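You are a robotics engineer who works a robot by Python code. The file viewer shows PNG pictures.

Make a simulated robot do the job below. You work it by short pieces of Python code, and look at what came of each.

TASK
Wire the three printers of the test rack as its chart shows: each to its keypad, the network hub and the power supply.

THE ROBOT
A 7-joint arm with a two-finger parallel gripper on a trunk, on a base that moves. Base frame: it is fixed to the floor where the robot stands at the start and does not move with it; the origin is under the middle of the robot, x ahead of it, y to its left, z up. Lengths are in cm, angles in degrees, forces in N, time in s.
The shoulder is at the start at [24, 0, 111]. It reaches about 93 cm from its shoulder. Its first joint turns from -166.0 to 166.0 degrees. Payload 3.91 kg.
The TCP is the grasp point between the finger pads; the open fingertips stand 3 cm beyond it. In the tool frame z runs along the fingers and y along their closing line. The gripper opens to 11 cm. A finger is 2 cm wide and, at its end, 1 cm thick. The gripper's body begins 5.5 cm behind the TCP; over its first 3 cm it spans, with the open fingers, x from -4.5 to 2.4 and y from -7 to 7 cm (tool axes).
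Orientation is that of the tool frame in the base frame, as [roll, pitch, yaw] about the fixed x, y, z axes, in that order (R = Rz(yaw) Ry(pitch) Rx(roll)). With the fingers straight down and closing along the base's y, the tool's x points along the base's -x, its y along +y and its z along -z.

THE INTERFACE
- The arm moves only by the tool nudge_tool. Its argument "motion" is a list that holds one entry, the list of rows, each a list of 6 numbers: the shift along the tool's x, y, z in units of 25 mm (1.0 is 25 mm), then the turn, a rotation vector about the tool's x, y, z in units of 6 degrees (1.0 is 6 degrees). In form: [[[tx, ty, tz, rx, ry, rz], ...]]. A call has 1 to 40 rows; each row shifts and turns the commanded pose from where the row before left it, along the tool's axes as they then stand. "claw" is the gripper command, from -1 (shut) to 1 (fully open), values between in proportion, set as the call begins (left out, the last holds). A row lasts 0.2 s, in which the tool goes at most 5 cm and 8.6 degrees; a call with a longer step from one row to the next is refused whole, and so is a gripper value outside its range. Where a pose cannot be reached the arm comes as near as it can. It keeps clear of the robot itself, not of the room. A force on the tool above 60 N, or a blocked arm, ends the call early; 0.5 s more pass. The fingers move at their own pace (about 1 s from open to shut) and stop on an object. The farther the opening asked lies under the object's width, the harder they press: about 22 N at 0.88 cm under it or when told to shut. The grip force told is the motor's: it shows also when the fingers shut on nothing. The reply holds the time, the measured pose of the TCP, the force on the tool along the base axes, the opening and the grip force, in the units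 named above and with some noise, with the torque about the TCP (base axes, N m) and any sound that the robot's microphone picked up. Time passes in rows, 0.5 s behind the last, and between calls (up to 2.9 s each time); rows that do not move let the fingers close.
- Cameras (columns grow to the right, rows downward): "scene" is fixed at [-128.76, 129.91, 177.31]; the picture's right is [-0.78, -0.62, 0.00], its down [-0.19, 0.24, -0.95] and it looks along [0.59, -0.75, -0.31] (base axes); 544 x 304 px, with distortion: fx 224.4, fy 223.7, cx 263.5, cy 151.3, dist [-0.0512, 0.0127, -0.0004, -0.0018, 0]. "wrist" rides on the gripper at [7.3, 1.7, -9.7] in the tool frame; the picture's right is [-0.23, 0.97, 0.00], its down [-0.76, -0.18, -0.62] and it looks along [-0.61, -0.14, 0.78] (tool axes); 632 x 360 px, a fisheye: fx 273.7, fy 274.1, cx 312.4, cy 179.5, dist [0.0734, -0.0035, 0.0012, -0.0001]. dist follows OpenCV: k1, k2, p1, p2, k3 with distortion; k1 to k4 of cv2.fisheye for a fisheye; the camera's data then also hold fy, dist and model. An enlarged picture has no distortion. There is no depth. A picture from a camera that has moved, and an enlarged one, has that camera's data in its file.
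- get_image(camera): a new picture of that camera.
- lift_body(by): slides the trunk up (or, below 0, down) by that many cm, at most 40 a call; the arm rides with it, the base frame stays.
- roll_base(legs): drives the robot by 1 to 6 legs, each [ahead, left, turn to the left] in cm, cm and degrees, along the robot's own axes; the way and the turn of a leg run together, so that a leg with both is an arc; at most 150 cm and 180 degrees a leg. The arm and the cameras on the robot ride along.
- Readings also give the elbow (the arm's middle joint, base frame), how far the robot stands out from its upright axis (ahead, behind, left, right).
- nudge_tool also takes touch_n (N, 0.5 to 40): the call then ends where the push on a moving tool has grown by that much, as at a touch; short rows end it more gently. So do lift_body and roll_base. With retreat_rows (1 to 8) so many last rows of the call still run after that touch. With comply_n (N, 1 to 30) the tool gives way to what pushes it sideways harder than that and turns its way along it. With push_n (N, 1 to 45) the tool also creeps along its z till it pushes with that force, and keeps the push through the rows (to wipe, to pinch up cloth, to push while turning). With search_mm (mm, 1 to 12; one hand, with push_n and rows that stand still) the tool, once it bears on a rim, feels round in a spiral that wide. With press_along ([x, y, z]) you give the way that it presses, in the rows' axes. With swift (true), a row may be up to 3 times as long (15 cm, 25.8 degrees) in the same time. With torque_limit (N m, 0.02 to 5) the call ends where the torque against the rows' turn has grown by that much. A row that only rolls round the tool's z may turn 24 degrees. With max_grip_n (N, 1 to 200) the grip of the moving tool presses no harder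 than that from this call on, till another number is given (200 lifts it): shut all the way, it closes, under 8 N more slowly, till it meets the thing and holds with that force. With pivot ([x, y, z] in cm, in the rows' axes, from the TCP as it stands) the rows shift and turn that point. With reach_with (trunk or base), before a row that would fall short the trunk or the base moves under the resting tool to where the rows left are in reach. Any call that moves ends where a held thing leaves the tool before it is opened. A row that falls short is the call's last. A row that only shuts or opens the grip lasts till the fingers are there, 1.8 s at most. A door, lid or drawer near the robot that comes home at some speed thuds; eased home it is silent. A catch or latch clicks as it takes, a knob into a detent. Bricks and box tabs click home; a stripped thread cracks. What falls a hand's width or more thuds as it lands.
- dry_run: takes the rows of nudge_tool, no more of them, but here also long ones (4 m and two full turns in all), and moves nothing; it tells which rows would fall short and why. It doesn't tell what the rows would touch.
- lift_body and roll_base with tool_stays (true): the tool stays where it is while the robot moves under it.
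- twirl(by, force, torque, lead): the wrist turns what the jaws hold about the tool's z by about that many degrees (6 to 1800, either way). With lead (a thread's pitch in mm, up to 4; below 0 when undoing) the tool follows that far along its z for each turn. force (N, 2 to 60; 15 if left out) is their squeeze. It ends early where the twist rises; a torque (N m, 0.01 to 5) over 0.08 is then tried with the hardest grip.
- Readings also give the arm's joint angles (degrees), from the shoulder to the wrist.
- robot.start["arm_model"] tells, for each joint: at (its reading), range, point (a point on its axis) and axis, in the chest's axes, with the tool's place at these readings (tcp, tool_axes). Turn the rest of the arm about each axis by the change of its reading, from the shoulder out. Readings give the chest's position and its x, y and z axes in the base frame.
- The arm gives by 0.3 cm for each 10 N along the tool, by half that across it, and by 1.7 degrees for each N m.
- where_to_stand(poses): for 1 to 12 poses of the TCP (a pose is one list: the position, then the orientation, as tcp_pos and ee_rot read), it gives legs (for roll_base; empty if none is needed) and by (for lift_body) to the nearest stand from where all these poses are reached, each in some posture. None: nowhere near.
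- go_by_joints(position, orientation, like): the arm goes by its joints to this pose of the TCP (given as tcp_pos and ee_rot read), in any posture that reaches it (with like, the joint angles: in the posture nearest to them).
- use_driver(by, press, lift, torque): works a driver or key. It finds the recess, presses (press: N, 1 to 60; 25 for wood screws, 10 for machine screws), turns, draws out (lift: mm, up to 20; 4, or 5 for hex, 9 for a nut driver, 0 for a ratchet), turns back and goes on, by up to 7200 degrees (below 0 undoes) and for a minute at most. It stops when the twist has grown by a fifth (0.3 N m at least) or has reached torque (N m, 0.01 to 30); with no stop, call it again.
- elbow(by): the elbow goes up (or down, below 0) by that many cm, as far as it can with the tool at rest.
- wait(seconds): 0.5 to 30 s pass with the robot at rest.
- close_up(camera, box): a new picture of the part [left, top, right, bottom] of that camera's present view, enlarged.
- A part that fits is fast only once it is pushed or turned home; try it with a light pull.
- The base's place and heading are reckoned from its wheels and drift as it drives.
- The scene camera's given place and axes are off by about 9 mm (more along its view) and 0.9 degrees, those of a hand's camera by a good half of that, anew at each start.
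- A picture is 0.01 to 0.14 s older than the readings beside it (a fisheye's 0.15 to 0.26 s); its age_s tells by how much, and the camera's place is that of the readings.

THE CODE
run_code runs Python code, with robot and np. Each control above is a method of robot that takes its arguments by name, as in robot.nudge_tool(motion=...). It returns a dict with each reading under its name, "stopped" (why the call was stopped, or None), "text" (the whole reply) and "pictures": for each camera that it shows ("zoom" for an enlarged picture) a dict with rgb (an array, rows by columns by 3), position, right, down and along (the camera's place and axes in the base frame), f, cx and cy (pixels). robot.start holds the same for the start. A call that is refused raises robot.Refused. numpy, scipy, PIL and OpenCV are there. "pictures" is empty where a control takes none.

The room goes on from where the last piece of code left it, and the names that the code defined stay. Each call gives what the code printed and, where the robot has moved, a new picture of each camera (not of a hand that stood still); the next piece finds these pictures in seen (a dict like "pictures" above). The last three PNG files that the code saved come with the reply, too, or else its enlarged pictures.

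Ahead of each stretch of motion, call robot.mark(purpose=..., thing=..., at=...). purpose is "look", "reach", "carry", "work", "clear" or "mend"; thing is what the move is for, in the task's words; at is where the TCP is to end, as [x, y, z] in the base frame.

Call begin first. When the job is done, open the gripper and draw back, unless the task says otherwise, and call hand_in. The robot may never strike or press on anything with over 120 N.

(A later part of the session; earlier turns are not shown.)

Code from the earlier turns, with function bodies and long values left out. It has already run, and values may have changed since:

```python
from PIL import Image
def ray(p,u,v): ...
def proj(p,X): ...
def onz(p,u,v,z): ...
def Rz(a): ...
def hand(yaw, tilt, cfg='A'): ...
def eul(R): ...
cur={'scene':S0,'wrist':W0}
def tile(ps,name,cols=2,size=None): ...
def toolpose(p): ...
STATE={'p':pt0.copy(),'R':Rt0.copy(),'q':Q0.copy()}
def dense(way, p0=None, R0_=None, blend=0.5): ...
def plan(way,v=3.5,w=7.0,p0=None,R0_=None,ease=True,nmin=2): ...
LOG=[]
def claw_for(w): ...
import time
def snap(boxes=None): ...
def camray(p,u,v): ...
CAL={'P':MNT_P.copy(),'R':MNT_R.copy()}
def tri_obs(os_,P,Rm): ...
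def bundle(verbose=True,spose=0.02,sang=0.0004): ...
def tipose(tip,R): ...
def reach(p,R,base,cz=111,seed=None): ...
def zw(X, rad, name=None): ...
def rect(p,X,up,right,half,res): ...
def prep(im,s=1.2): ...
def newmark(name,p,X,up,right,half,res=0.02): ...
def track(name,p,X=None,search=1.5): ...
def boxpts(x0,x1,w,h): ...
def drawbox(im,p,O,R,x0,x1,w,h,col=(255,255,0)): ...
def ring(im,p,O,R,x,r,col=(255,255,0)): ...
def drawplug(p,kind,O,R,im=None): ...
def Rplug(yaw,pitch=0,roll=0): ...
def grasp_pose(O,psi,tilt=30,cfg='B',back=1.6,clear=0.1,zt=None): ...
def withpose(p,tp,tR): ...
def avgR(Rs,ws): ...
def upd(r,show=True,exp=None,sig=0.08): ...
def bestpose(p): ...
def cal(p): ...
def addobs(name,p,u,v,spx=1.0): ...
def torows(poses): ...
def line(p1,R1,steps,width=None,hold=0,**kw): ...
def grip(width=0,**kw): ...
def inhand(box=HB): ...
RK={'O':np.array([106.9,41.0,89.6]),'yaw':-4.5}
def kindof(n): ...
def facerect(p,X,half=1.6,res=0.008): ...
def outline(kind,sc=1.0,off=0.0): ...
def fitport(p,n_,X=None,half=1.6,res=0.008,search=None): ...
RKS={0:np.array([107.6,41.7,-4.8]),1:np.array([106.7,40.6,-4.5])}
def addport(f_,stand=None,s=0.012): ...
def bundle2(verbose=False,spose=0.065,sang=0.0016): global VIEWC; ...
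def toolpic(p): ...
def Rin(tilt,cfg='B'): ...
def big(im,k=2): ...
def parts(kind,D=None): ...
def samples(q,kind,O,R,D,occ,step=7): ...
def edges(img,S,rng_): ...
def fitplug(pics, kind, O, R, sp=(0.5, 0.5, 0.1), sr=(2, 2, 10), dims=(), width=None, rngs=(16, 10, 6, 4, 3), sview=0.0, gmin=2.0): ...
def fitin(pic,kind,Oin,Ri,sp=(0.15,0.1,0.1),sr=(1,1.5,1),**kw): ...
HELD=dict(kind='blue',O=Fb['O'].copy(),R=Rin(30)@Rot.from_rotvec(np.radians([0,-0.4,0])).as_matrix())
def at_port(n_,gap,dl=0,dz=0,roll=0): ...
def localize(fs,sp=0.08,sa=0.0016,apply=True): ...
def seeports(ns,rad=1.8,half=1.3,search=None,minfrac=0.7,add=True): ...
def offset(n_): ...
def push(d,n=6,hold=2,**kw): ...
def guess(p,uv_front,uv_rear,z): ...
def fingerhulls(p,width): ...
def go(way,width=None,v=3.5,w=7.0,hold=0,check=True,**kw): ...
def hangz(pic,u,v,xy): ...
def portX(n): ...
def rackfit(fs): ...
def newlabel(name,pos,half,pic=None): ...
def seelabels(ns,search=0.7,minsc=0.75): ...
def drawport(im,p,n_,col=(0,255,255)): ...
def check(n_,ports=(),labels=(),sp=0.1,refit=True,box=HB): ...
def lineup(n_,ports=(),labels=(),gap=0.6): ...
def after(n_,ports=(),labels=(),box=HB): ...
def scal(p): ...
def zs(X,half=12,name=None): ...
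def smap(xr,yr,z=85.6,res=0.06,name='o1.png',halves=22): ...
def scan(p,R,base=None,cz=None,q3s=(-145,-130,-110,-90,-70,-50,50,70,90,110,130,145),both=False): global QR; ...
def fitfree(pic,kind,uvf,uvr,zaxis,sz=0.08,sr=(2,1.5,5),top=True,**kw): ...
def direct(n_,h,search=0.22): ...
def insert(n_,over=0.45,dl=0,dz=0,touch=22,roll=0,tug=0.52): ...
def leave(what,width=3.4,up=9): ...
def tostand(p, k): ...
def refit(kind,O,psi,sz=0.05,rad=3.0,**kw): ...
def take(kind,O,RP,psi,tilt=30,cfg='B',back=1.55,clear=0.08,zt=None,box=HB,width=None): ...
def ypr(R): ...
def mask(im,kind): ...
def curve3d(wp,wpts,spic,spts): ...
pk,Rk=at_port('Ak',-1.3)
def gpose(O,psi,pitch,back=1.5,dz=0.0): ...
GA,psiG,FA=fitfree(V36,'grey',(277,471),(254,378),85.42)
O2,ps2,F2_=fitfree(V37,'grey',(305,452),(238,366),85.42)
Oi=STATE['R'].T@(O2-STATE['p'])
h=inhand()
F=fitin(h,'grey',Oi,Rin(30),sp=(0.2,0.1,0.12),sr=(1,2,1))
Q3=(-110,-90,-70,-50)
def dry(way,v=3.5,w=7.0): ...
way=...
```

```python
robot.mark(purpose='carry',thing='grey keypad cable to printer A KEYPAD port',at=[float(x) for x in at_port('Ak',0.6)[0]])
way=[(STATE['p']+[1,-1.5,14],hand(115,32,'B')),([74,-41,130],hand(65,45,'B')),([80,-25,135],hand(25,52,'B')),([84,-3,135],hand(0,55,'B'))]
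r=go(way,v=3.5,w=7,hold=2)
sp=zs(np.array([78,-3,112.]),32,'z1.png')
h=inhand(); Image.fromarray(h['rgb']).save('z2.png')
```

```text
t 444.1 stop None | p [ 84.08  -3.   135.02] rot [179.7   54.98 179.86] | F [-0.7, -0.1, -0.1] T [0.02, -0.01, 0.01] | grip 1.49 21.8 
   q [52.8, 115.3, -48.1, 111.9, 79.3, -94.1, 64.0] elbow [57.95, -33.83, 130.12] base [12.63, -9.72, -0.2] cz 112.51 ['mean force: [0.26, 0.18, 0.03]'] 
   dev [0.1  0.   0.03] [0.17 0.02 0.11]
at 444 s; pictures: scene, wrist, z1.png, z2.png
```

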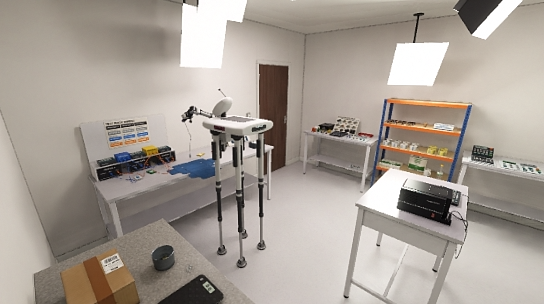

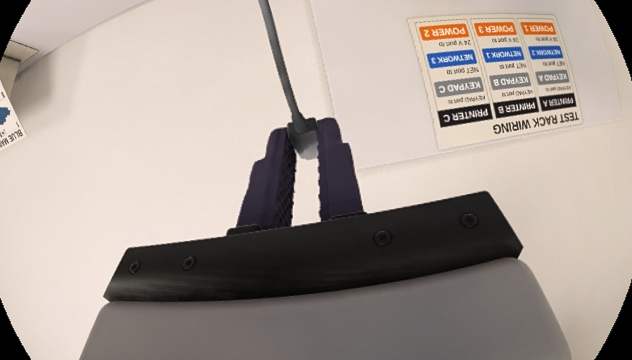

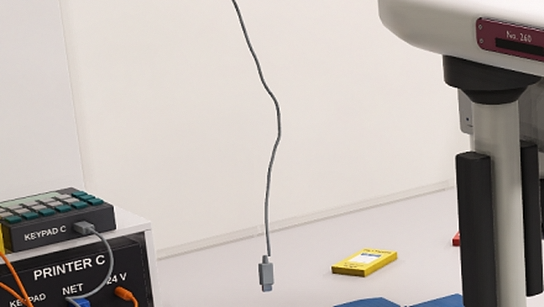

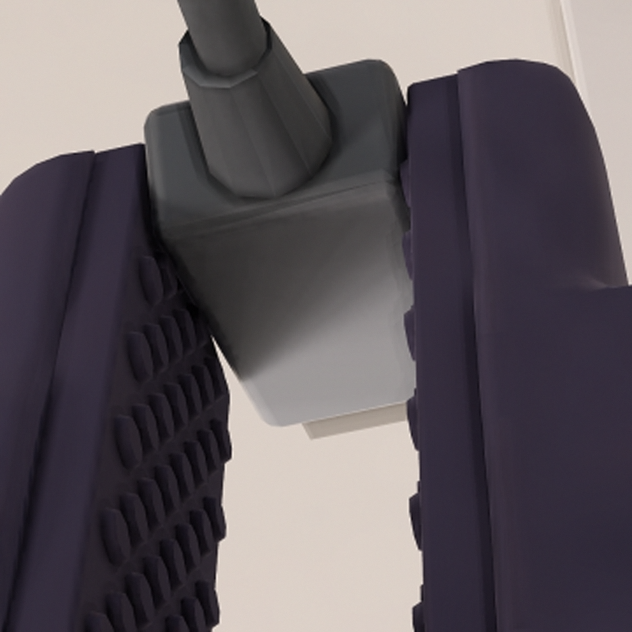

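```python
for uv in [(267,291),(266,262),(279,125),(240,10)]:
    d=ray(sp,*uv); d=d[1] if isinstance(d,tuple) else d; c=np.array(sp['position']); t=(-3-c[1])/d[1]; print(uv,c+t*d)
F=fitin(h,'grey',HELD['O'],HELD['R'],sp=(0.15,0.08,0.1),sr=(1,2,1)); Image.fromarray(F['vis'][0]).save('z1.png')
z=robot.close_up(camera='wrist',box=[400,0,595,160])['pictures']['zoom']; Image.fromarray(z['rgb'][::-1,::-1]).save('z2.png')
```

```text
(267, 291) [82.68 -3.   92.35]
(266, 262) [82.2  -3.   96.52]
(279, 125) [ 76.1   -3.   116.17]
(240, 10) [ 82.12  -3.   130.15]
in hand [-1.47 -0.01  4.01] plug axes [ 3.28 -0.01 -2.74] shift [ 0.05 -0.01 -0.01] roll,pitch(+down),yaw [ 0.3  -0.75  1.08] sd [0.05 0.01 0.03 0.39 0.25 0.15]
at 447 s; pictures: z1.png, z2.png
```

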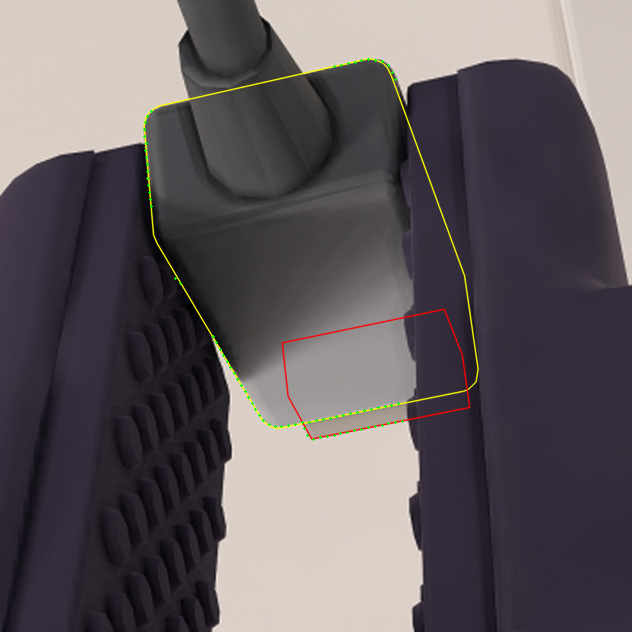

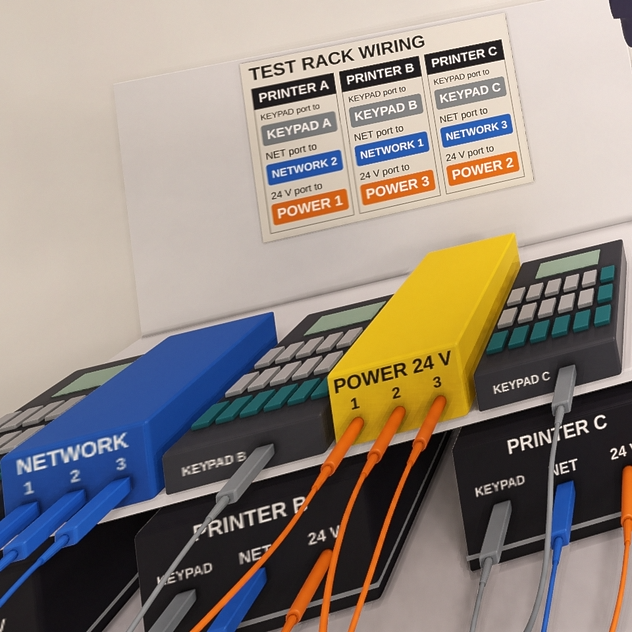

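```python
HELD['O']=F['O']
sc_=robot.get_image(camera='scene')['pictures']['scene']
for zt in (75,90):
    print(zt,[np.round(onz(sc_,u,v,zt),0) for u,v in [(160,218),(255,303),(33,272)]])
for b in [[8.6,58,-0.2],[10,55,-0.2]]:
    print('== base',b)
    for nm,(p,R) in dict(Ak=(pk,Rk),KA=at_port('KA',-1.3),land=(np.array([73,71,128.]),hand(0,45,'B')),g=grasp_pose([69,71,85.45],180,30,'B',1.5,0.05)).items():
        print(nm); scan(p,R,base=np.array(b),q3s=Q3)
z=robot.close_up(camera='scene',box=[20,150,300,304])['pictures']['zoom']; Image.fromarray(z['rgb']).save('z2.png')
```

```text
75 [array([25., 65., 75.]), array([-77.,  72.,  75.]), array([ 31., 137.,  75.])]
90 [array([ 2., 74., 90.]), array([-85.,  80.,  90.]), array([  7., 136.,  90.])]
== base [8.6, 58, -0.2]
Ak
   [  12.   99. -110.   58.   83.  -59.   56.] elbow [ 68.  53. 117.]
   [ 14.  88. -90.  58.  65. -70.  53.] elbow [ 68.  52. 111.]
   [ 12.  77. -70.  58.  47. -79.  47.] elbow [ 68.  54. 106.]
   [  7.  68. -50.  58.  29. -85.  39.] elbow [ 67.  56. 101.]
KA
   [  22.  111. -110.   65.   95.  -60.   49.] elbow [ 65.  48. 124.]
   [ 25.  99. -90.  65.  76. -73.  48.] elbow [ 66.  46. 118.]
   [ 22.  86. -70.  65.  57. -84.  43.] elbow [ 67.  47. 111.]
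   [ 16.  76. -50.  65.  38. -93.  34.] elbow [ 67.  50. 106.]
land
   [  47.  116.  -50.  121.   88. -101.   79.] elbow [ 56.  37. 130.]
g
   [  32.  102. -110.  100.  126.  -83. -122.] elbow [ 65.  42. 119.]
   [  36.   78.  -90.  100.  106. -104. -112.] elbow [ 63.  40. 105.]
== base [10, 55, -0.2]
Ak
   [  10.   99. -110.   60.   82.  -60.   60.] elbow [ 70.  52. 117.]
   [ 12.  88. -90.  60.  64. -71.  57.] elbow [ 70.  51. 111.]
   [ 10.  77. -70.  60.  45. -81.  50.] elbow [ 69.  52. 105.]
   [  5.  67. -50.  60.  28. -87.  41.] elbow [ 68.  55. 101.]
KA
   [  21.  112. -110.   68.   94.  -61.   53.] elbow [ 67.  46. 125.]
   [ 23.  99. -90.  68.  75. -74.  52.] elbow [ 68.  44. 118.]
   [ 21.  86. -70.  68.  56. -86.  46.] elbow [ 69.  45. 111.]
   [ 15.  75. -50.  68.  37. -96.  38.] elbow [ 69.  49. 105.]
land
   [  39.  115.  -50.  120.   87. -107.   83.] elbow [ 60.  37. 130.]
g
   [  28.  102. -110.  101.  126.  -81. -119.] elbow [ 67.  41. 119.]
   [  33.   78.  -90.  101.  107. -103. -108.] elbow [ 66.  39. 105.]
at 452 s; pictures: z2.png
```

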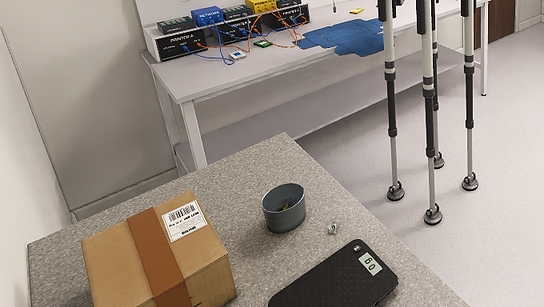

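```python
def fake(t):
    l=min(LOG,key=lambda l:abs(l[0]-t)); p,R=l[1],l[2]; w=dict(cur['wrist']); Rc=R@CAL['R']
    w.update(position=p+R@CAL['P'],right=Rc[:,0],down=Rc[:,1],along=Rc[:,2]); return w
wa,wb,wc=fake(347.3),fake(350.9),fake(327.1)
print('check',proj(wa,np.array([81.43,66.4,85.9])))
for w,uv in [(wa,(568,45)),(wb,(556,118)),(wc,(516,45))]:
    print(uv,[np.round(onz(w,*uv,z),0) for z in (0,10)])
# counter corner: rays from the scene camera at several heights, seen in those wrist pictures
for zt in (80,85,88,90,92,95,100):
    C=onz(sc_,160,218,zt); C2=onz(sc_,33,272,zt)
    print(zt,np.round(C,0),[np.round(proj(w,C),0) for w in (wa,wb)],'edge toward wall',[np.round(proj(w,C+(C2-C)*0.6),0) for w in (wa,wb,wc)])
```

```text
check [308.39 122.8 ]
(568, 45) [array([-86., 105.,   0.]), array([-69.,  99.,  10.])]
(556, 118) [array([-174.,  127.,    0.]), array([-146.,  119.,   10.])]
(516, 45) [array([-24., 165.,   0.]), array([-14., 154.,  10.])]
80 [17. 68. 80.] [array([629., 111.]), array([595., 153.])] edge toward wall [array([498., 190.]), array([458., 215.]), array([596., 137.])]
85 [10. 71. 85.] [array([639., 142.]), array([600., 181.])] edge toward wall [array([517., 204.]), array([475., 230.]), array([622., 153.])]
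88 [ 5. 73. 88.] [array([644., 158.]), array([602., 196.])] edge toward wall [array([528., 212.]), array([485., 238.]), array([637., 163.])]
90 [ 2. 74. 90.] [array([647., 168.]), array([603., 205.])] edge toward wall [array([535., 217.]), array([491., 243.]), array([646., 169.])]
92 [-1. 75. 92.] [array([649., 177.]), array([604., 213.])] edge toward wall [array([541., 222.]), array([496., 248.]), array([654., 175.])]
95 [-5. 77. 95.] [array([652., 190.]), array([605., 225.])] edge toward wall [array([550., 230.]), array([504., 255.]), array([666., 183.])]
100 [-13.  81. 100.] [array([655., 209.]), array([606., 241.])] edge toward wall [array([564., 241.]), array([516., 266.]), array([684., 196.])]
at 452 s; pictures: none, as the robot has not moved
```

```python
for b in [[15.2,40.3,-0.2],[18,42,-0.2]]:
    print('== base',b)
    for nm,(p,R) in dict(Ak=(pk,Rk),KA=at_port('KA',-1.3),land1=(np.array([74,71,128.]),hand(0,45,'B')),land2=(np.array([74,71,128.]),hand(10,55,'B')),land3=(np.array([77,70,127.]),hand(10,40,'B')),land4=(np.array([76,66,128.]),hand(20,45,'B')),mid=(np.array([88,73,120.]),hand(0,38,'B')),g=grasp_pose([69,71,85.45],180,30,'B',1.5,0.05),g2=grasp_pose([70,64,85.45],200,30,'B',1.5,0.05)).items():
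        print(nm); scan(p,R,base=np.array(b),q3s=(-130,-110,-90,-70,-50,-30))
```

```text
== base [15.2, 40.3, -0.2]
Ak
   [ -11.  106. -130.   55.   99.  -56.   71.] elbow [ 73.  49. 121.]
   [  -6.   98. -110.   55.   80.  -66.   70.] elbow [ 75.  47. 116.]
   [ -4.  88. -90.  55.  61. -76.  67.] elbow [ 75.  46. 111.]
   [ -6.  78. -70.  55.  42. -84.  60.] elbow [ 74.  47. 106.]
   [-11.  70. -50.  55.  24. -89.  52.] elbow [ 73.  49. 102.]
   [-18.  64. -30.  55.   7. -92.  44.] elbow [71. 52. 99.]
KA
   [   1.  122. -130.   69.  108.  -56.   66.] elbow [ 71.  42. 130.]
   [   7.  112. -110.   69.   90.  -67.   68.] elbow [ 73.  39. 125.]
   [ 10.  99. -90.  69.  71. -80.  66.] elbow [ 75.  38. 118.]
   [  7.  86. -70.  69.  52. -92.  59.] elbow [ 75.  39. 111.]
   [   1.   74.  -50.   69.   32. -101.   50.] elbow [ 75.  42. 105.]
   [  -9.   67.  -30.   69.   12. -105.   39.] elbow [ 73.  47. 101.]
land1
land2
land3
land4
   [  24.  110.  -50.  118.   82. -105.   74.] elbow [ 71.  29. 127.]
mid
   [   7.  107.  -70.   94.   69. -105.   81.] elbow [ 74.  39. 124.]
g
   [  -1.  117. -130.   96.  152.  -64. -122.] elbow [ 72.  43. 127.]
   [   9.  101. -110.   96.  130.  -75. -106.] elbow [ 75.  38. 118.]
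   [ 13.  79. -90.  96. 109. -94. -95.] elbow [ 75.  36. 106.]
   [   9.   59.  -70.   96.   91. -115.  -92.] elbow [71. 38. 95.]
g2
   [   3.  118. -130.   99.  145.  -71. -138.] elbow [ 72.  41. 127.]
   [  13.  101. -110.   99.  125.  -84. -124.] elbow [ 75.  36. 118.]
   [  17.   79.  -90.   99.  106. -105. -114.] elbow [ 74.  33. 105.]
== base [18, 42, -0.2]
Ak
   [  -6.  111. -130.   67.   96.  -55.   78.] elbow [ 76.  48. 123.]
   [   0.  100. -110.   67.   78.  -67.   77.] elbow [ 78.  45. 118.]
   [  2.  88. -90.  67.  60. -79.  72.] elbow [ 78.  44. 111.]
   [  0.  75. -70.  67.  41. -89.  64.] elbow [ 77.  45. 104.]
   [ -6.  65. -50.  67.  23. -95.  54.] elbow [75. 48. 99.]
   [-15.  58. -30.  67.   6. -98.  44.] elbow [73. 52. 96.]
KA
   [  12.  116. -110.   79.   90.  -66.   73.] elbow [ 75.  38. 127.]
   [ 15. 100. -90.  79.  72. -81.  70.] elbow [ 77.  36. 119.]
   [ 12.  84. -70.  79.  52. -96.  63.] elbow [ 78.  37. 110.]
   [   5.   71.  -50.   79.   32. -106.   51.] elbow [ 77.  42. 103.]
   [  -6.   63.  -30.   79.   12. -111.   39.] elbow [75. 47. 99.]
land1
land2
land3
land4
   [ 37. 122. -50. 122.  94. -92.  77.] elbow [ 67.  26. 133.]
mid
   [  11.  109.  -70.  101.   74. -105.   85.] elbow [ 76.  38. 126.]
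g
   [   1.  120. -130.  104.  153.  -59. -121.] elbow [ 75.  44. 128.]
   [  12.  102. -110.  104.  129.  -72. -103.] elbow [ 77.  38. 119.]
   [ 16.  78. -90. 104. 108. -94. -91.] elbow [ 77.  35. 105.]
g2
   [   5.  121. -130.  106.  145.  -67. -136.] elbow [ 74.  42. 129.]
   [  16.  103. -110.  106.  125.  -81. -121.] elbow [ 77.  35. 119.]
   [  20.   77.  -90.  106.  106. -105. -110.] elbow [ 76.  33. 104.]
at 452 s; pictures: none, as the robot has not moved
```

```python
zs(np.array([82.5,-3,94.5]),3.5,'z1.png')
robot.mark(purpose='carry',thing='grey keypad cable to printer A KEYPAD port',at=[float(x) for x in at_port('Ak',0.6)[0]])
r=robot.roll_base(legs=[[-3,15,0],[0,25,0],[5.5,10.5,0]]); upd(r)
STAND=6; RKS[STAND]=RKS[4].copy()
sp=zs(np.array([84,48,100.]),28,'z2.png')
Hh=STATE['p']; zs(np.array([Hh[0]-1.5,Hh[1],94.5]),6,'o1.png')
```

```text
t 460.0 stop None | p [ 86.99  46.99 134.94] rot [179.76  54.94 179.84] | F [0.5, 0.2, -1.5] T [0.03, -0.02, -0.01] | grip 1.49 22.1 
   q [52.8, 115.3, -48.1, 111.9, 79.4, -94.0, 63.9] elbow [60.97, 16.29, 129.94] base [15.93, 40.05, -0.5] cz 112.62 [] 
   dev None None
at 460 s; pictures: scene, wrist, z1.png, z2.png, o1.png
```

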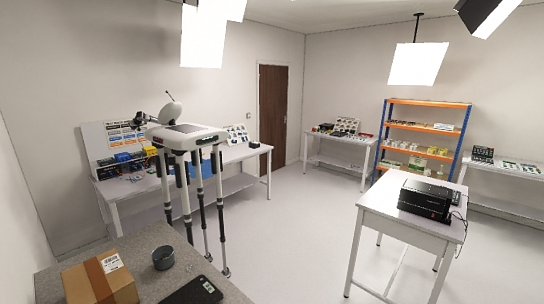

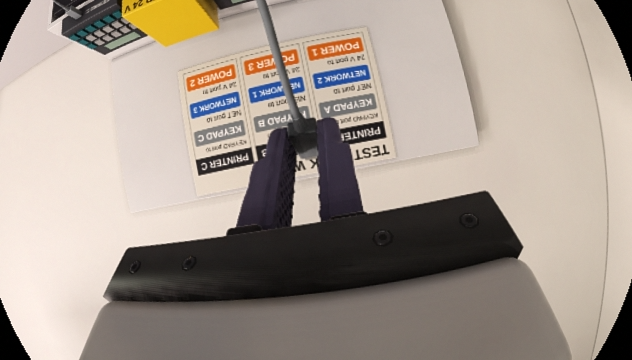

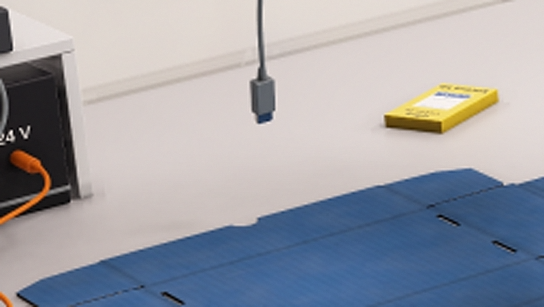

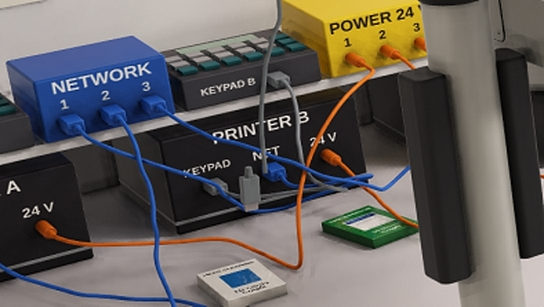

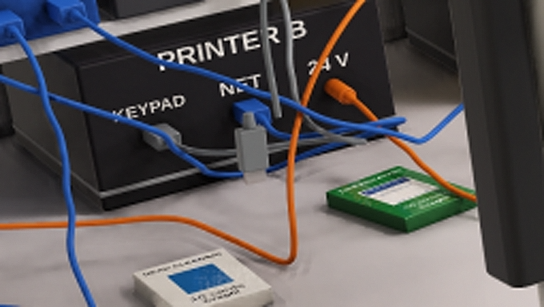

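```python
a=zs(np.array([Hh[0]-1.5,Hh[1],94.5]),6); 
time.sleep(1.0)
b=zs(np.array([Hh[0]-1.5,Hh[1],94.5]),6)
tile([a,b],'z1.png')
print(a.get('age_s'),b.get('age_s'))
```

```text
0.077 0.06
at 464 s; pictures: z1.png
```

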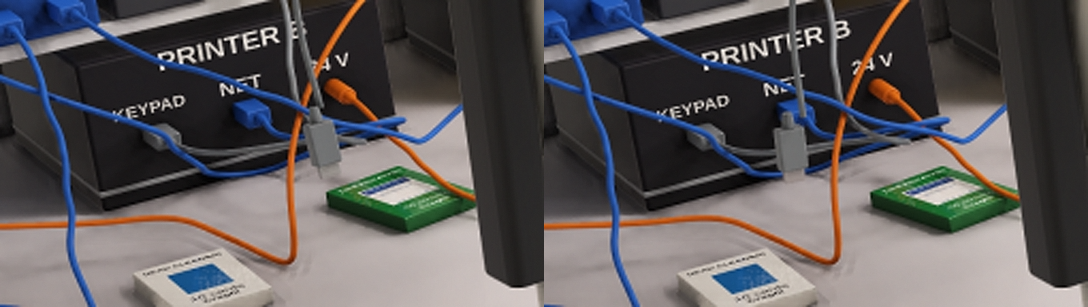

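```python
p1,R1=at_port('Ak',4.5,0,2.0); print(p1)
way=[([76,55,135],hand(18,54,'B')),([72.5,59.5,129],hand(24,50,'B')),([78,63,124],hand(24,44,'B')),([90,69.5,114],hand(14,35,'B')),(p1+[-2.5,-0.5,7],hand(0,30,'B')),(p1,R1)]
dry(way,2.6,6)
```

```text
[101.12  74.49  94.7 ]
30 every row is in reach
at 467 s; pictures: scene, wrist
```

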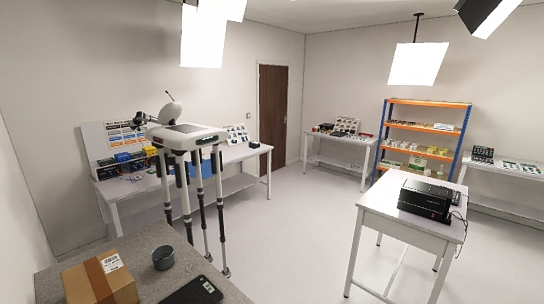

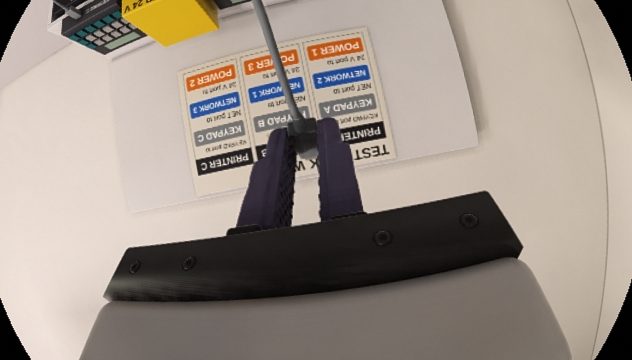

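```python
robot.mark(purpose='carry',thing='grey keypad cable to printer A KEYPAD port',at=[float(x) for x in at_port('Ak',0.6)[0]])
way[1]=([73.5,60,129],hand(24,50,'B'))
r=go(way,v=2.3,w=6,hold=2)
h=inhand(); F=fitin(h,'grey',HELD['O'],HELD['R'],sp=(0.15,0.08,0.1),sr=(1,2,1)); Image.fromarray(F['vis'][0]).save('z1.png')
smap((58,112),(42,90),z=85.6,res=0.07,name='o1.png')
good,vis=seeports(['KA','Ak'],half=2.2,rad=2.8,add=False); fs,v2=seelabels(['tAk','tAn','tA24','tBk'],search=1.5)
```

```text
t 474.4 stop None | p [101.17  74.5   94.65] rot [-179.9    30.18  175.69] | F [-0.2, -0.2, 0.1] T [-0.02, -0.02, 0.04] | grip 1.49 22.2 
   q [1.3, 92.3, -91.6, 73.1, 63.2, -82.1, 77.8] elbow [76.09, 42.37, 113.15] base [15.94, 40.08, -0.5] cz 111.47 ['mean force: [0.03, 0.32, 0.13]'] 
   dev [ 0.06  0.01 -0.06] [-0.1  -0.17  0.23]
in hand [-1.46 -0.02  3.99] plug axes [ 3.26 -0.02 -2.73] shift [-0.02 -0.02  0.02] roll,pitch(+down),yaw [ 0.42 -1.07  0.58] sd [0.04 0.01 0.02 0.36 0.22 0.11]
  KA [-0.27  0.12] scale 0.999 frac 0.00
  Ak [0.96 0.32] scale 0.243 frac 0.56
   tAk [0.39 0.05] score 0.66
   tAn [0.33 0.03] score 0.55
   tA24 [0.27 0.02] score 0.99
   tBk [ 0.12 -0.  ] score 1.00
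at 474 s; pictures: scene, wrist, z1.png, o1.png
```

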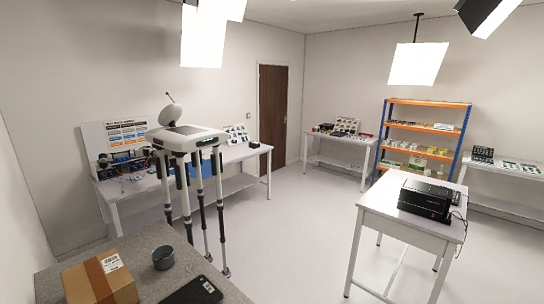

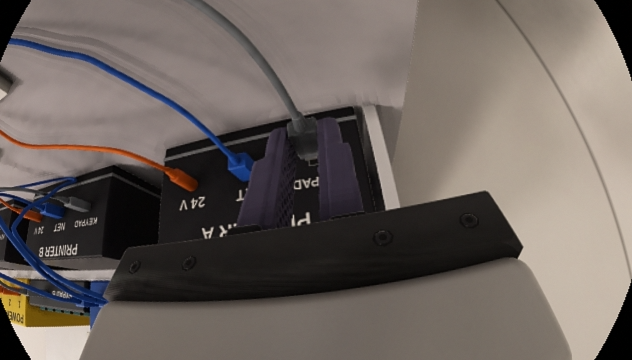

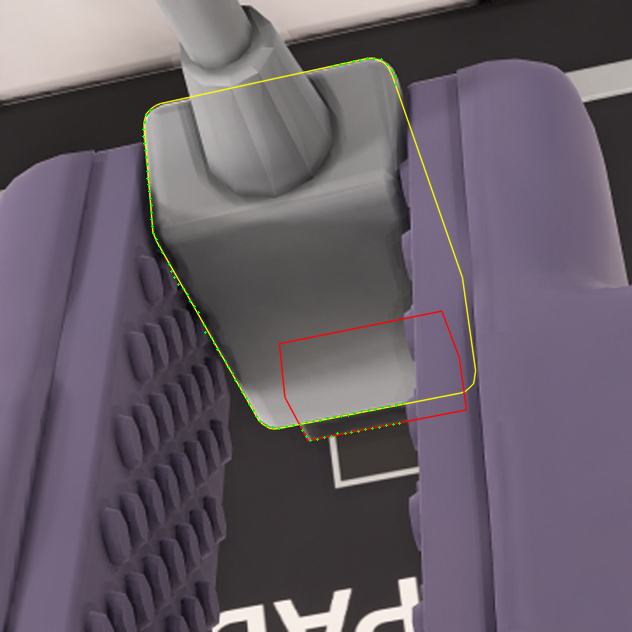

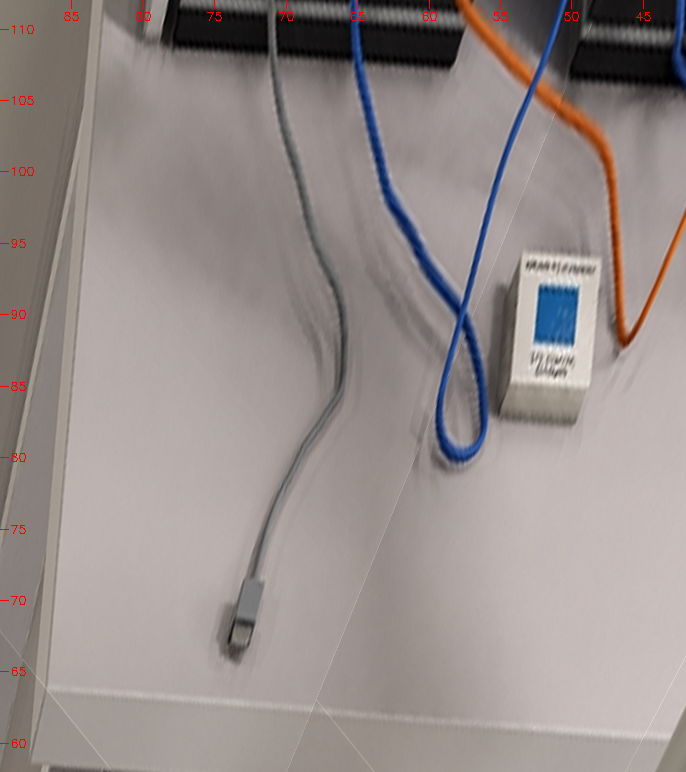

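```python
HELD['O']=F['O']
fs,v2=seelabels(['tA24','tBk','tBn','tB24','tKB'],search=1.0)
rackfit(fs); print(RK)
fs,v2=seelabels(['tA24','tBk','tBn','tB24','tKB','tAk','tAn'],search=0.5)
d_=direct('Ak',h,search=0.3)
```

```text
   tA24 [0.27 0.03] score 0.99
   tBk [ 0.13 -0.01] score 0.99
   tBn [ 0.11 -0.01] score 1.00
   tB24 [ 0.11 -0.02] score 0.99
   tKB [ 0.19 -0.1 ] score 0.65
rack moved [ 0.14 -0.44 -0.15] sd [0.04 0.08 0.16] res [0.1 0.3 0.1 0.3]
localize: dp [-0.    0.    0.06] dr [-0.03 -0.01  0.  ] res [0.1 0.3 0.1 0.3]
{'O': array([107.28,  39.43,  89.96]), 'yaw': np.float64(-4.747397210281794)}
   tA24 [ 0. -0.] score 1.00
   tBk [-0.03  0.  ] score 0.99
   tBn [-0. -0.] score 1.00
   tB24 [ 0.02 -0.01] score 0.99
   tKB [ 0.07 -0.01] score 0.66
   tAk [0.01 0.01] score 0.66
   tAn [ 0.01 -0.  ] score 0.56
direct: port is left -0.055 up 0.020 of the model; points 24, seen 1.00
at 474 s; pictures: 1011_zoom.png, 1012_zoom.png, 1013_zoom.png
```

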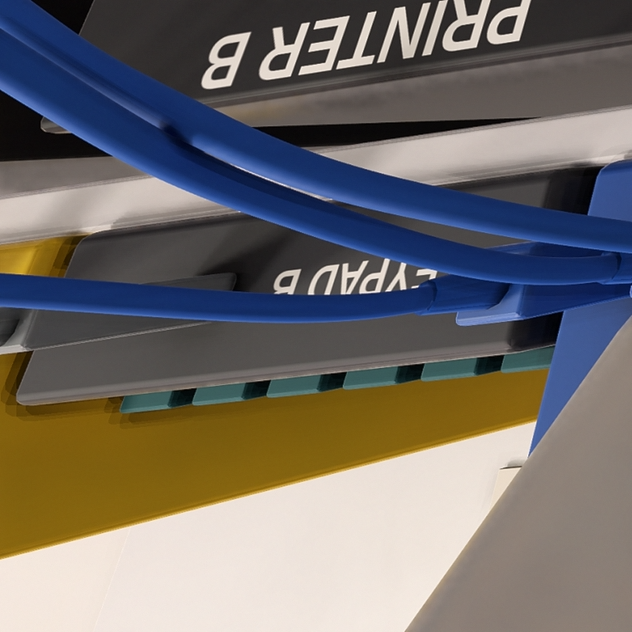

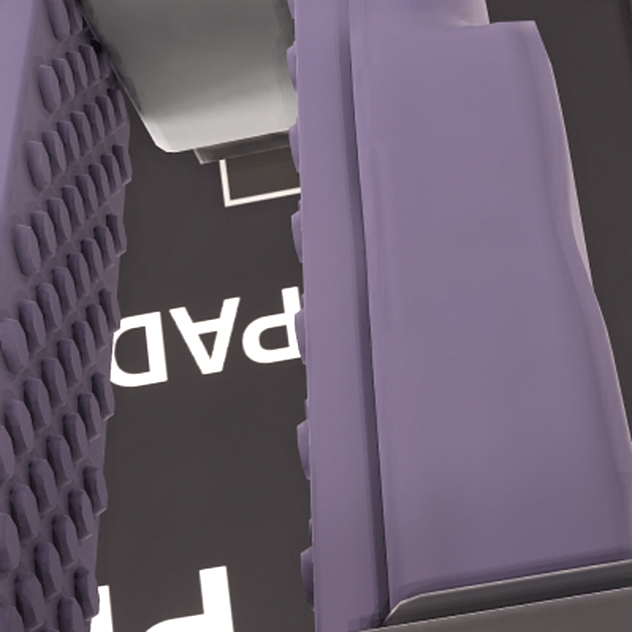

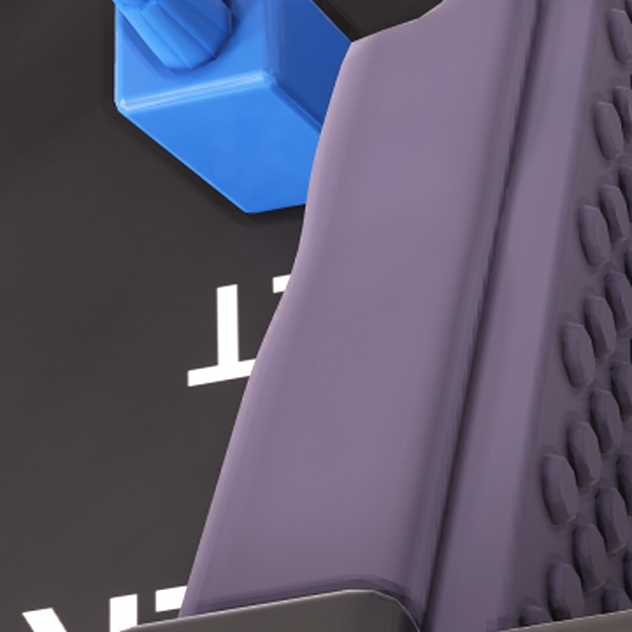

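```python
p1,R1=at_port('Ak',0.6); pa,_=at_port('Ak',2.0,0,0.3)
r=go([(pa,R1),(p1,R1)],v=2.0,hold=2)
check('Ak',[],['tA24','tBk','tBn','tB24']); d_=direct('Ak',HELD['last'])
```

```text
t 476.1 stop None | p [105.32  73.72  92.75] rot [179.8   29.76 175.09] | F [-0.6, 0.4, -0.1] T [-0.01, 0.01, 0.0] | grip 1.49 21.5 
   q [-1.3, 92.2, -93.3, 62.8, 65.3, -77.5, 71.9] elbow [75.78, 44.24, 111.32] base [15.94, 40.08, -0.5] cz 110.47 ['mean force: [0.11, -0.24, -0.04]'] 
   dev [ 0.08 -0.05  0.09] [ 0.2   0.22 -0.06]
   tA24 [-0.06 -0.  ] score 1.00
   tBk [-0.14 -0.  ] score 1.00
   tBn [-0.16 -0.  ] score 1.00
   tB24 [-0.17 -0.01] score 1.00
localize: dp [-0.06  0.    0.02] dr [-0.02  0.   -0.02] res [0.1 0.4 0.1 0.3]
in hand [-1.49 -0.03  4.04] plug axes [ 3.31 -0.03 -2.75] shift [ 0.06 -0.01 -0.03] roll,pitch(+down),yaw [ 0.42 -1.12  0.66] sd [0.04 0.01 0.02 0.33 0.22 0.12]
nose - port (in,left,up) [-0.55 -0.05  0.06] angles [ 0.16 -0.88 -0.08]
direct: port is left -0.035 up 0.025 of the model; points 22, seen 1.00
at 476 s; pictures: scene, wrist, z1.png
```

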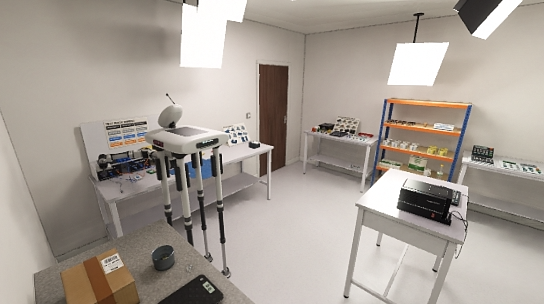

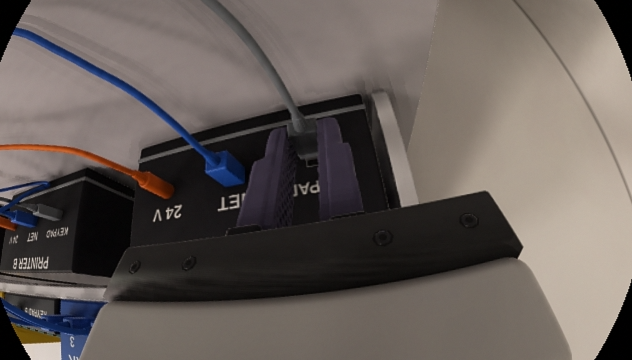

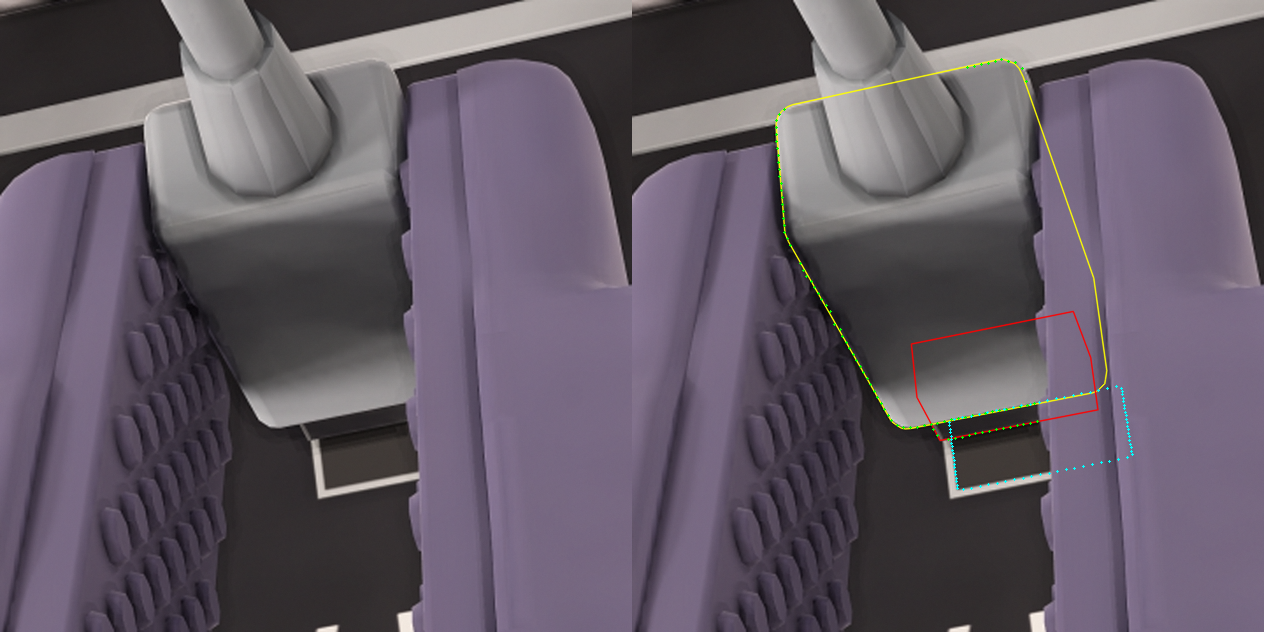

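```python
r=insert('Ak',dl=d_[0],dz=d_[1],over=0.5,tug=0.52); after('Ak',[],['tA24','tBk','tBn'])
smap((58,112),(42,90),z=85.6,res=0.07,name='o1.png')
zs(np.array([71,72,85.5]),5,'z2.png')
```

```text
nose - port (in,left,up) [-0.55 -0.05  0.06] angles [ 0.16 -0.88 -0.08]
t 479.3 stop None | p [106.98  73.64  92.75] rot [-179.73   28.51  174.9 ] | F [-8.6, -3.0, -0.7] T [-0.07, 0.26, -0.13] | grip 1.49 22.0 
   q [-4.0, 91.5, -92.3, 55.3, 66.4, -77.2, 67.1] elbow [75.79, 46.0, 111.07] base [15.94, 40.08, -0.5] cz 110.47 ['mean force: [-9.18, -2.55, -0.75]', 'heard: snap'] 
   dev None None
nose - port (in,left,up) [ 1.11 -0.03 -0.05] angles [-0.24  0.38 -0.49]
t 480.2 stop None | p [106.97  73.65  92.67] rot [179.99  29.23 175.06] | F [2.6, 0.6, -0.6] T [0.03, -0.04, 0.04] | grip 1.49 22.1 
   q [-3.3, 91.5, -92.4, 56.9, 65.6, -76.8, 68.0] elbow [75.72, 44.95, 111.32] base [15.95, 40.09, -0.5] cz 110.46 ['mean force: [3.18, 0.58, -0.33]'] 
   dev None None
   tA24 [-0.06 -0.02] score 1.00
   tBk [-0.07 -0.01] score 0.99
   tBn [-0.04 -0.01] score 1.00
localize: dp [-0.02 -0.04  0.02] dr [ 0.02 -0.    0.02] res [0.  0.2 0.2]
in hand [-1.37 -0.01  3.91] plug axes [ 3.09 -0.01 -2.76] shift [-0.17  0.02  0.06] roll,pitch(+down),yaw [0.2  1.45 0.28] sd [0.05 0.01 0.03 0.37 0.35 0.14]
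body front - port [-0.05 -0.   -0.01]
at 480 s; pictures: scene, wrist, z1.png, o1.png, z2.png
```

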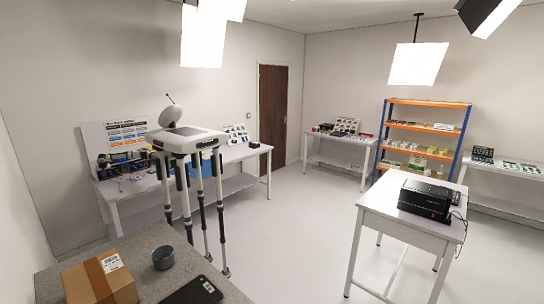

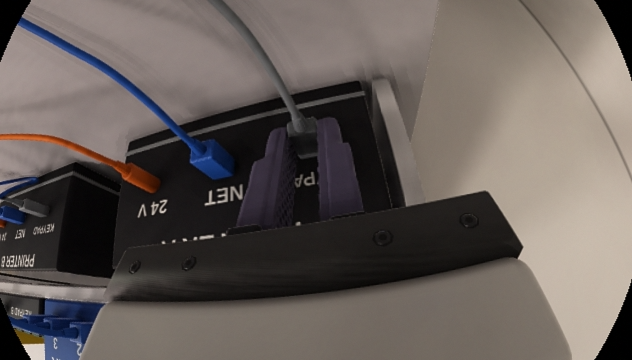

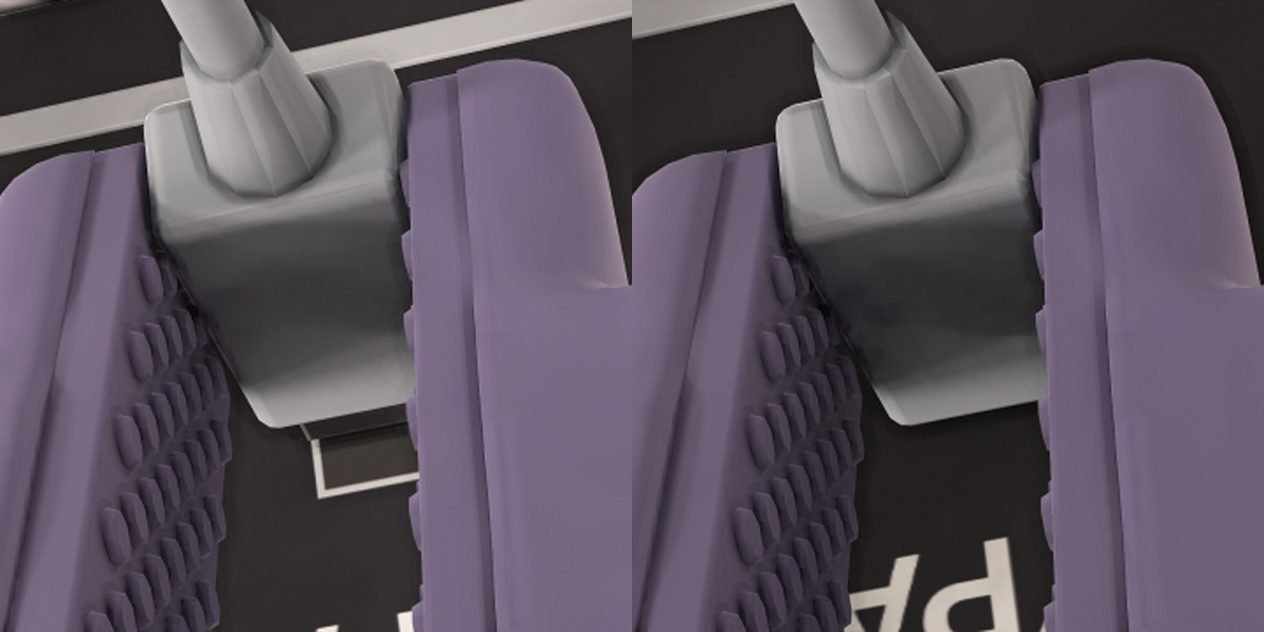

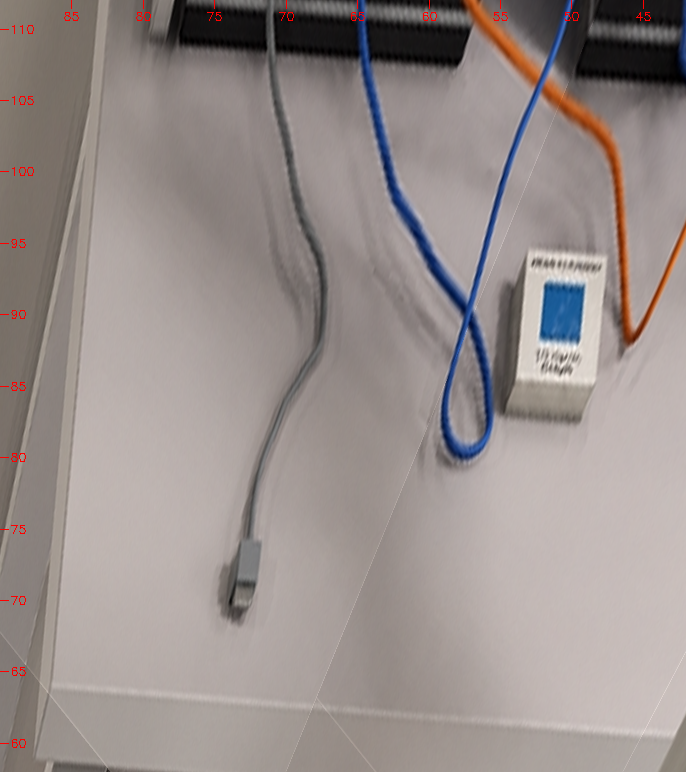

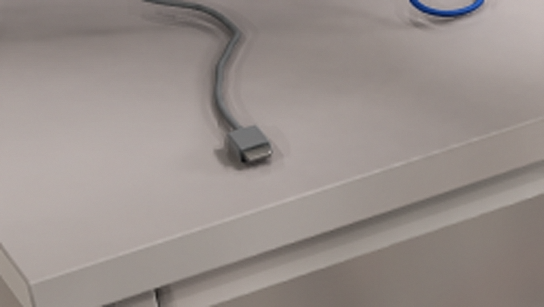

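```python
w0=leave('grey plug in printer A KEYPAD port',3.3,9)
Xp=np.array([70.2,73.0,85.45]); psiX=172
gp,gR=grasp_pose(Xp,psiX,30,'B',1.5,0.05); pre=gp-4.5*gR[:,2]
robot.mark(purpose='reach',thing='last plug of the grey keypad cable of printer A',at=[float(x) for x in gp])
way=[w0,([94,74,110],hand(40,28,'B')),([85,73,109],hand(110,28,'B')),(pre-7*gR[:,2]+[0,0,2],hand(160,30,'B')),(pre,gR)]
r=go(way,v=3.8,w=8,hold=2)
V38=zw(Xp+[1.2,0,0],4,'z1.png')
```

```text
t 481.0 stop None | p [106.94  73.58  92.68] rot [179.93  29.33 175.09] | F [0.1, 0.1, -0.4] T [-0.04, 0.0, -0.02] | grip 3.3 0.0 
   q [-3.1, 91.5, -92.4, 57.3, 65.6, -76.9, 68.2] elbow [75.97, 45.17, 111.1] base [15.94, 40.08, -0.5] cz 110.46 ['mean force: [1.21, 0.16, -0.3]'] 
   dev [-0.05 -0.08 -0.03] [ 0.03 -0.1   0.05]
t 487.3 stop None | p [75.39 72.35 92.16] rot [-179.99   30.36   -8.  ] | F [0.1, 0.9, -0.8] T [0.0, -0.01, -0.01] | grip 3.3 0.1 
   q [10.2, 78.1, -78.8, 91.9, 109.3, -101.3, -86.9] elbow [75.31, 36.91, 103.17] base [15.94, 40.08, -0.5] cz 110.19 ['mean force: [0.15, 0.1, 0.08]'] 
   dev [-0.01  0.11  0.18] [ 0.06  0.36 -0.01]
at 487 s; pictures: scene, wrist, z1.png
```

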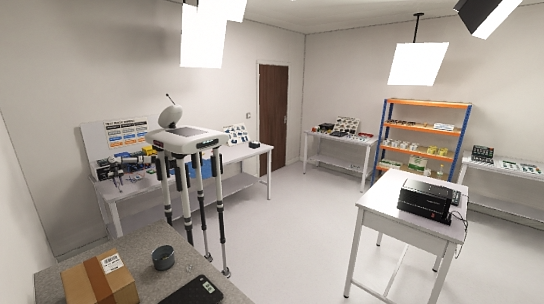

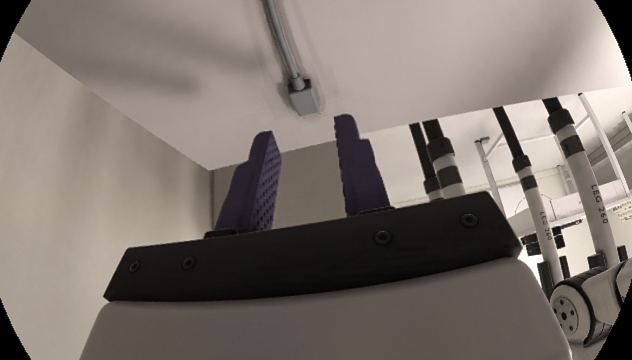

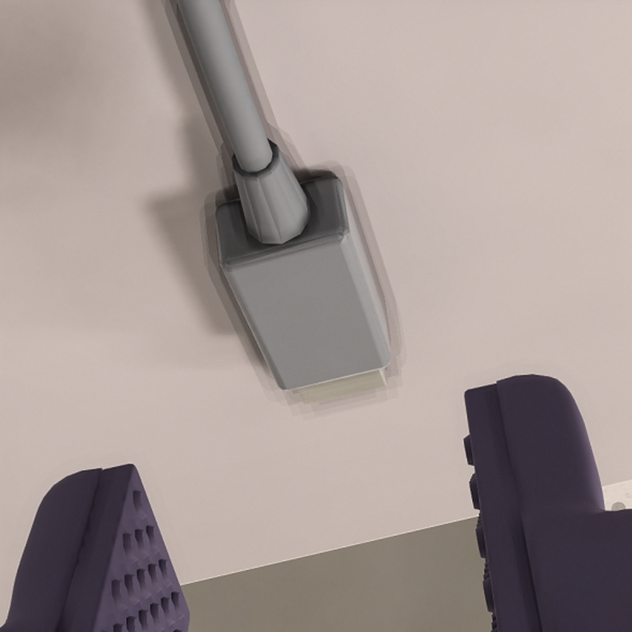

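```python
Xp,psiX,FX=fitfree(V38,'grey',(332,376),(285,252),85.45,sz=0.04,rngs=(12,8,6,4,3))
```

```text
len 2.56 O [70.94 73.01 85.42] psi 173.4 roll,pitch(+down) [-0.21 -0.59] sd [0.04 0.01 0.03 0.56 0.42 0.22]
at 487 s; pictures: z1.png
```

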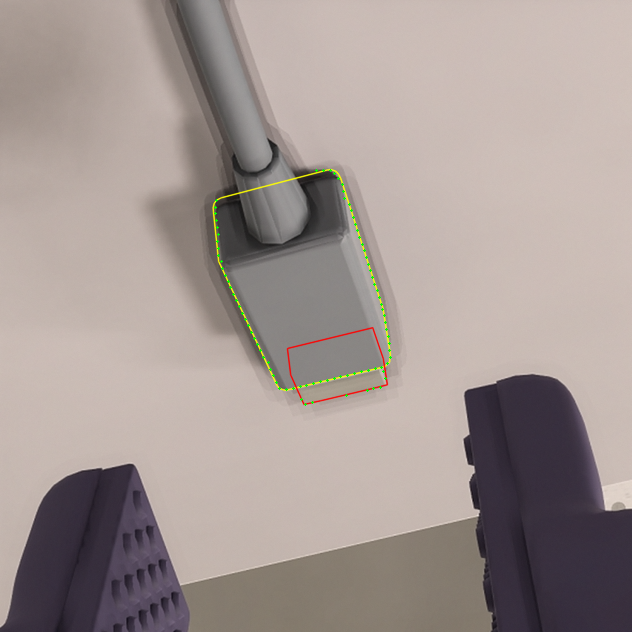

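```python
gp,gR=grasp_pose(Xp,psiX,30,'B',1.45,0.05)
robot.mark(purpose='reach',thing='last plug of the grey keypad cable of printer A',at=[float(x) for x in gp])
F=take('grey',Xp,Rplug(psiX),psiX,back=1.45,clear=0.05)
print(HELD['O'])
```

```text
t 490.0 stop None | p [73.78 72.68 88.15] rot [179.62  30.1   -7.16] | F [-1.6, -0.1, -0.2] T [0.02, 0.02, 0.0] | grip 3.3 0.1 
   q [10.4, 74.8, -82.2, 93.8, 105.7, -98.8, -87.5] elbow [75.05, 36.56, 101.29] base [15.94, 40.08, -0.5] cz 110.51 [] 
   dev [-0.14  0.01  0.06] [-0.32  0.14 -0.34]
t 491.0 stop None | p [73.8  72.69 88.16] rot [179.55  30.16  -6.73] | F [-0.3, -0.1, 0.0] T [0.02, -0.03, 0.01] | grip 1.51 21.5 
   q [10.2, 74.8, -82.2, 93.6, 105.7, -99.0, -87.9] elbow [74.93, 36.63, 101.41] base [15.94, 40.08, -0.5] cz 110.51 ['mean force: [-0.16, 0.16, 0.1]'] 
   dev [0.03 0.03 0.01] [-0.05  0.06  0.46]
in hand [-1.1  -0.02  3.83] plug axes [ 2.87 -0.02 -2.76] shift [-0.   -0.02 -0.02] roll,pitch(+down),yaw [-1.12  2.17 -0.88] sd [0.04 0.01 0.02 0.5  0.26 0.14]
[-1.1  -0.02  3.83]
at 491 s; pictures: scene, wrist, z1.png
```

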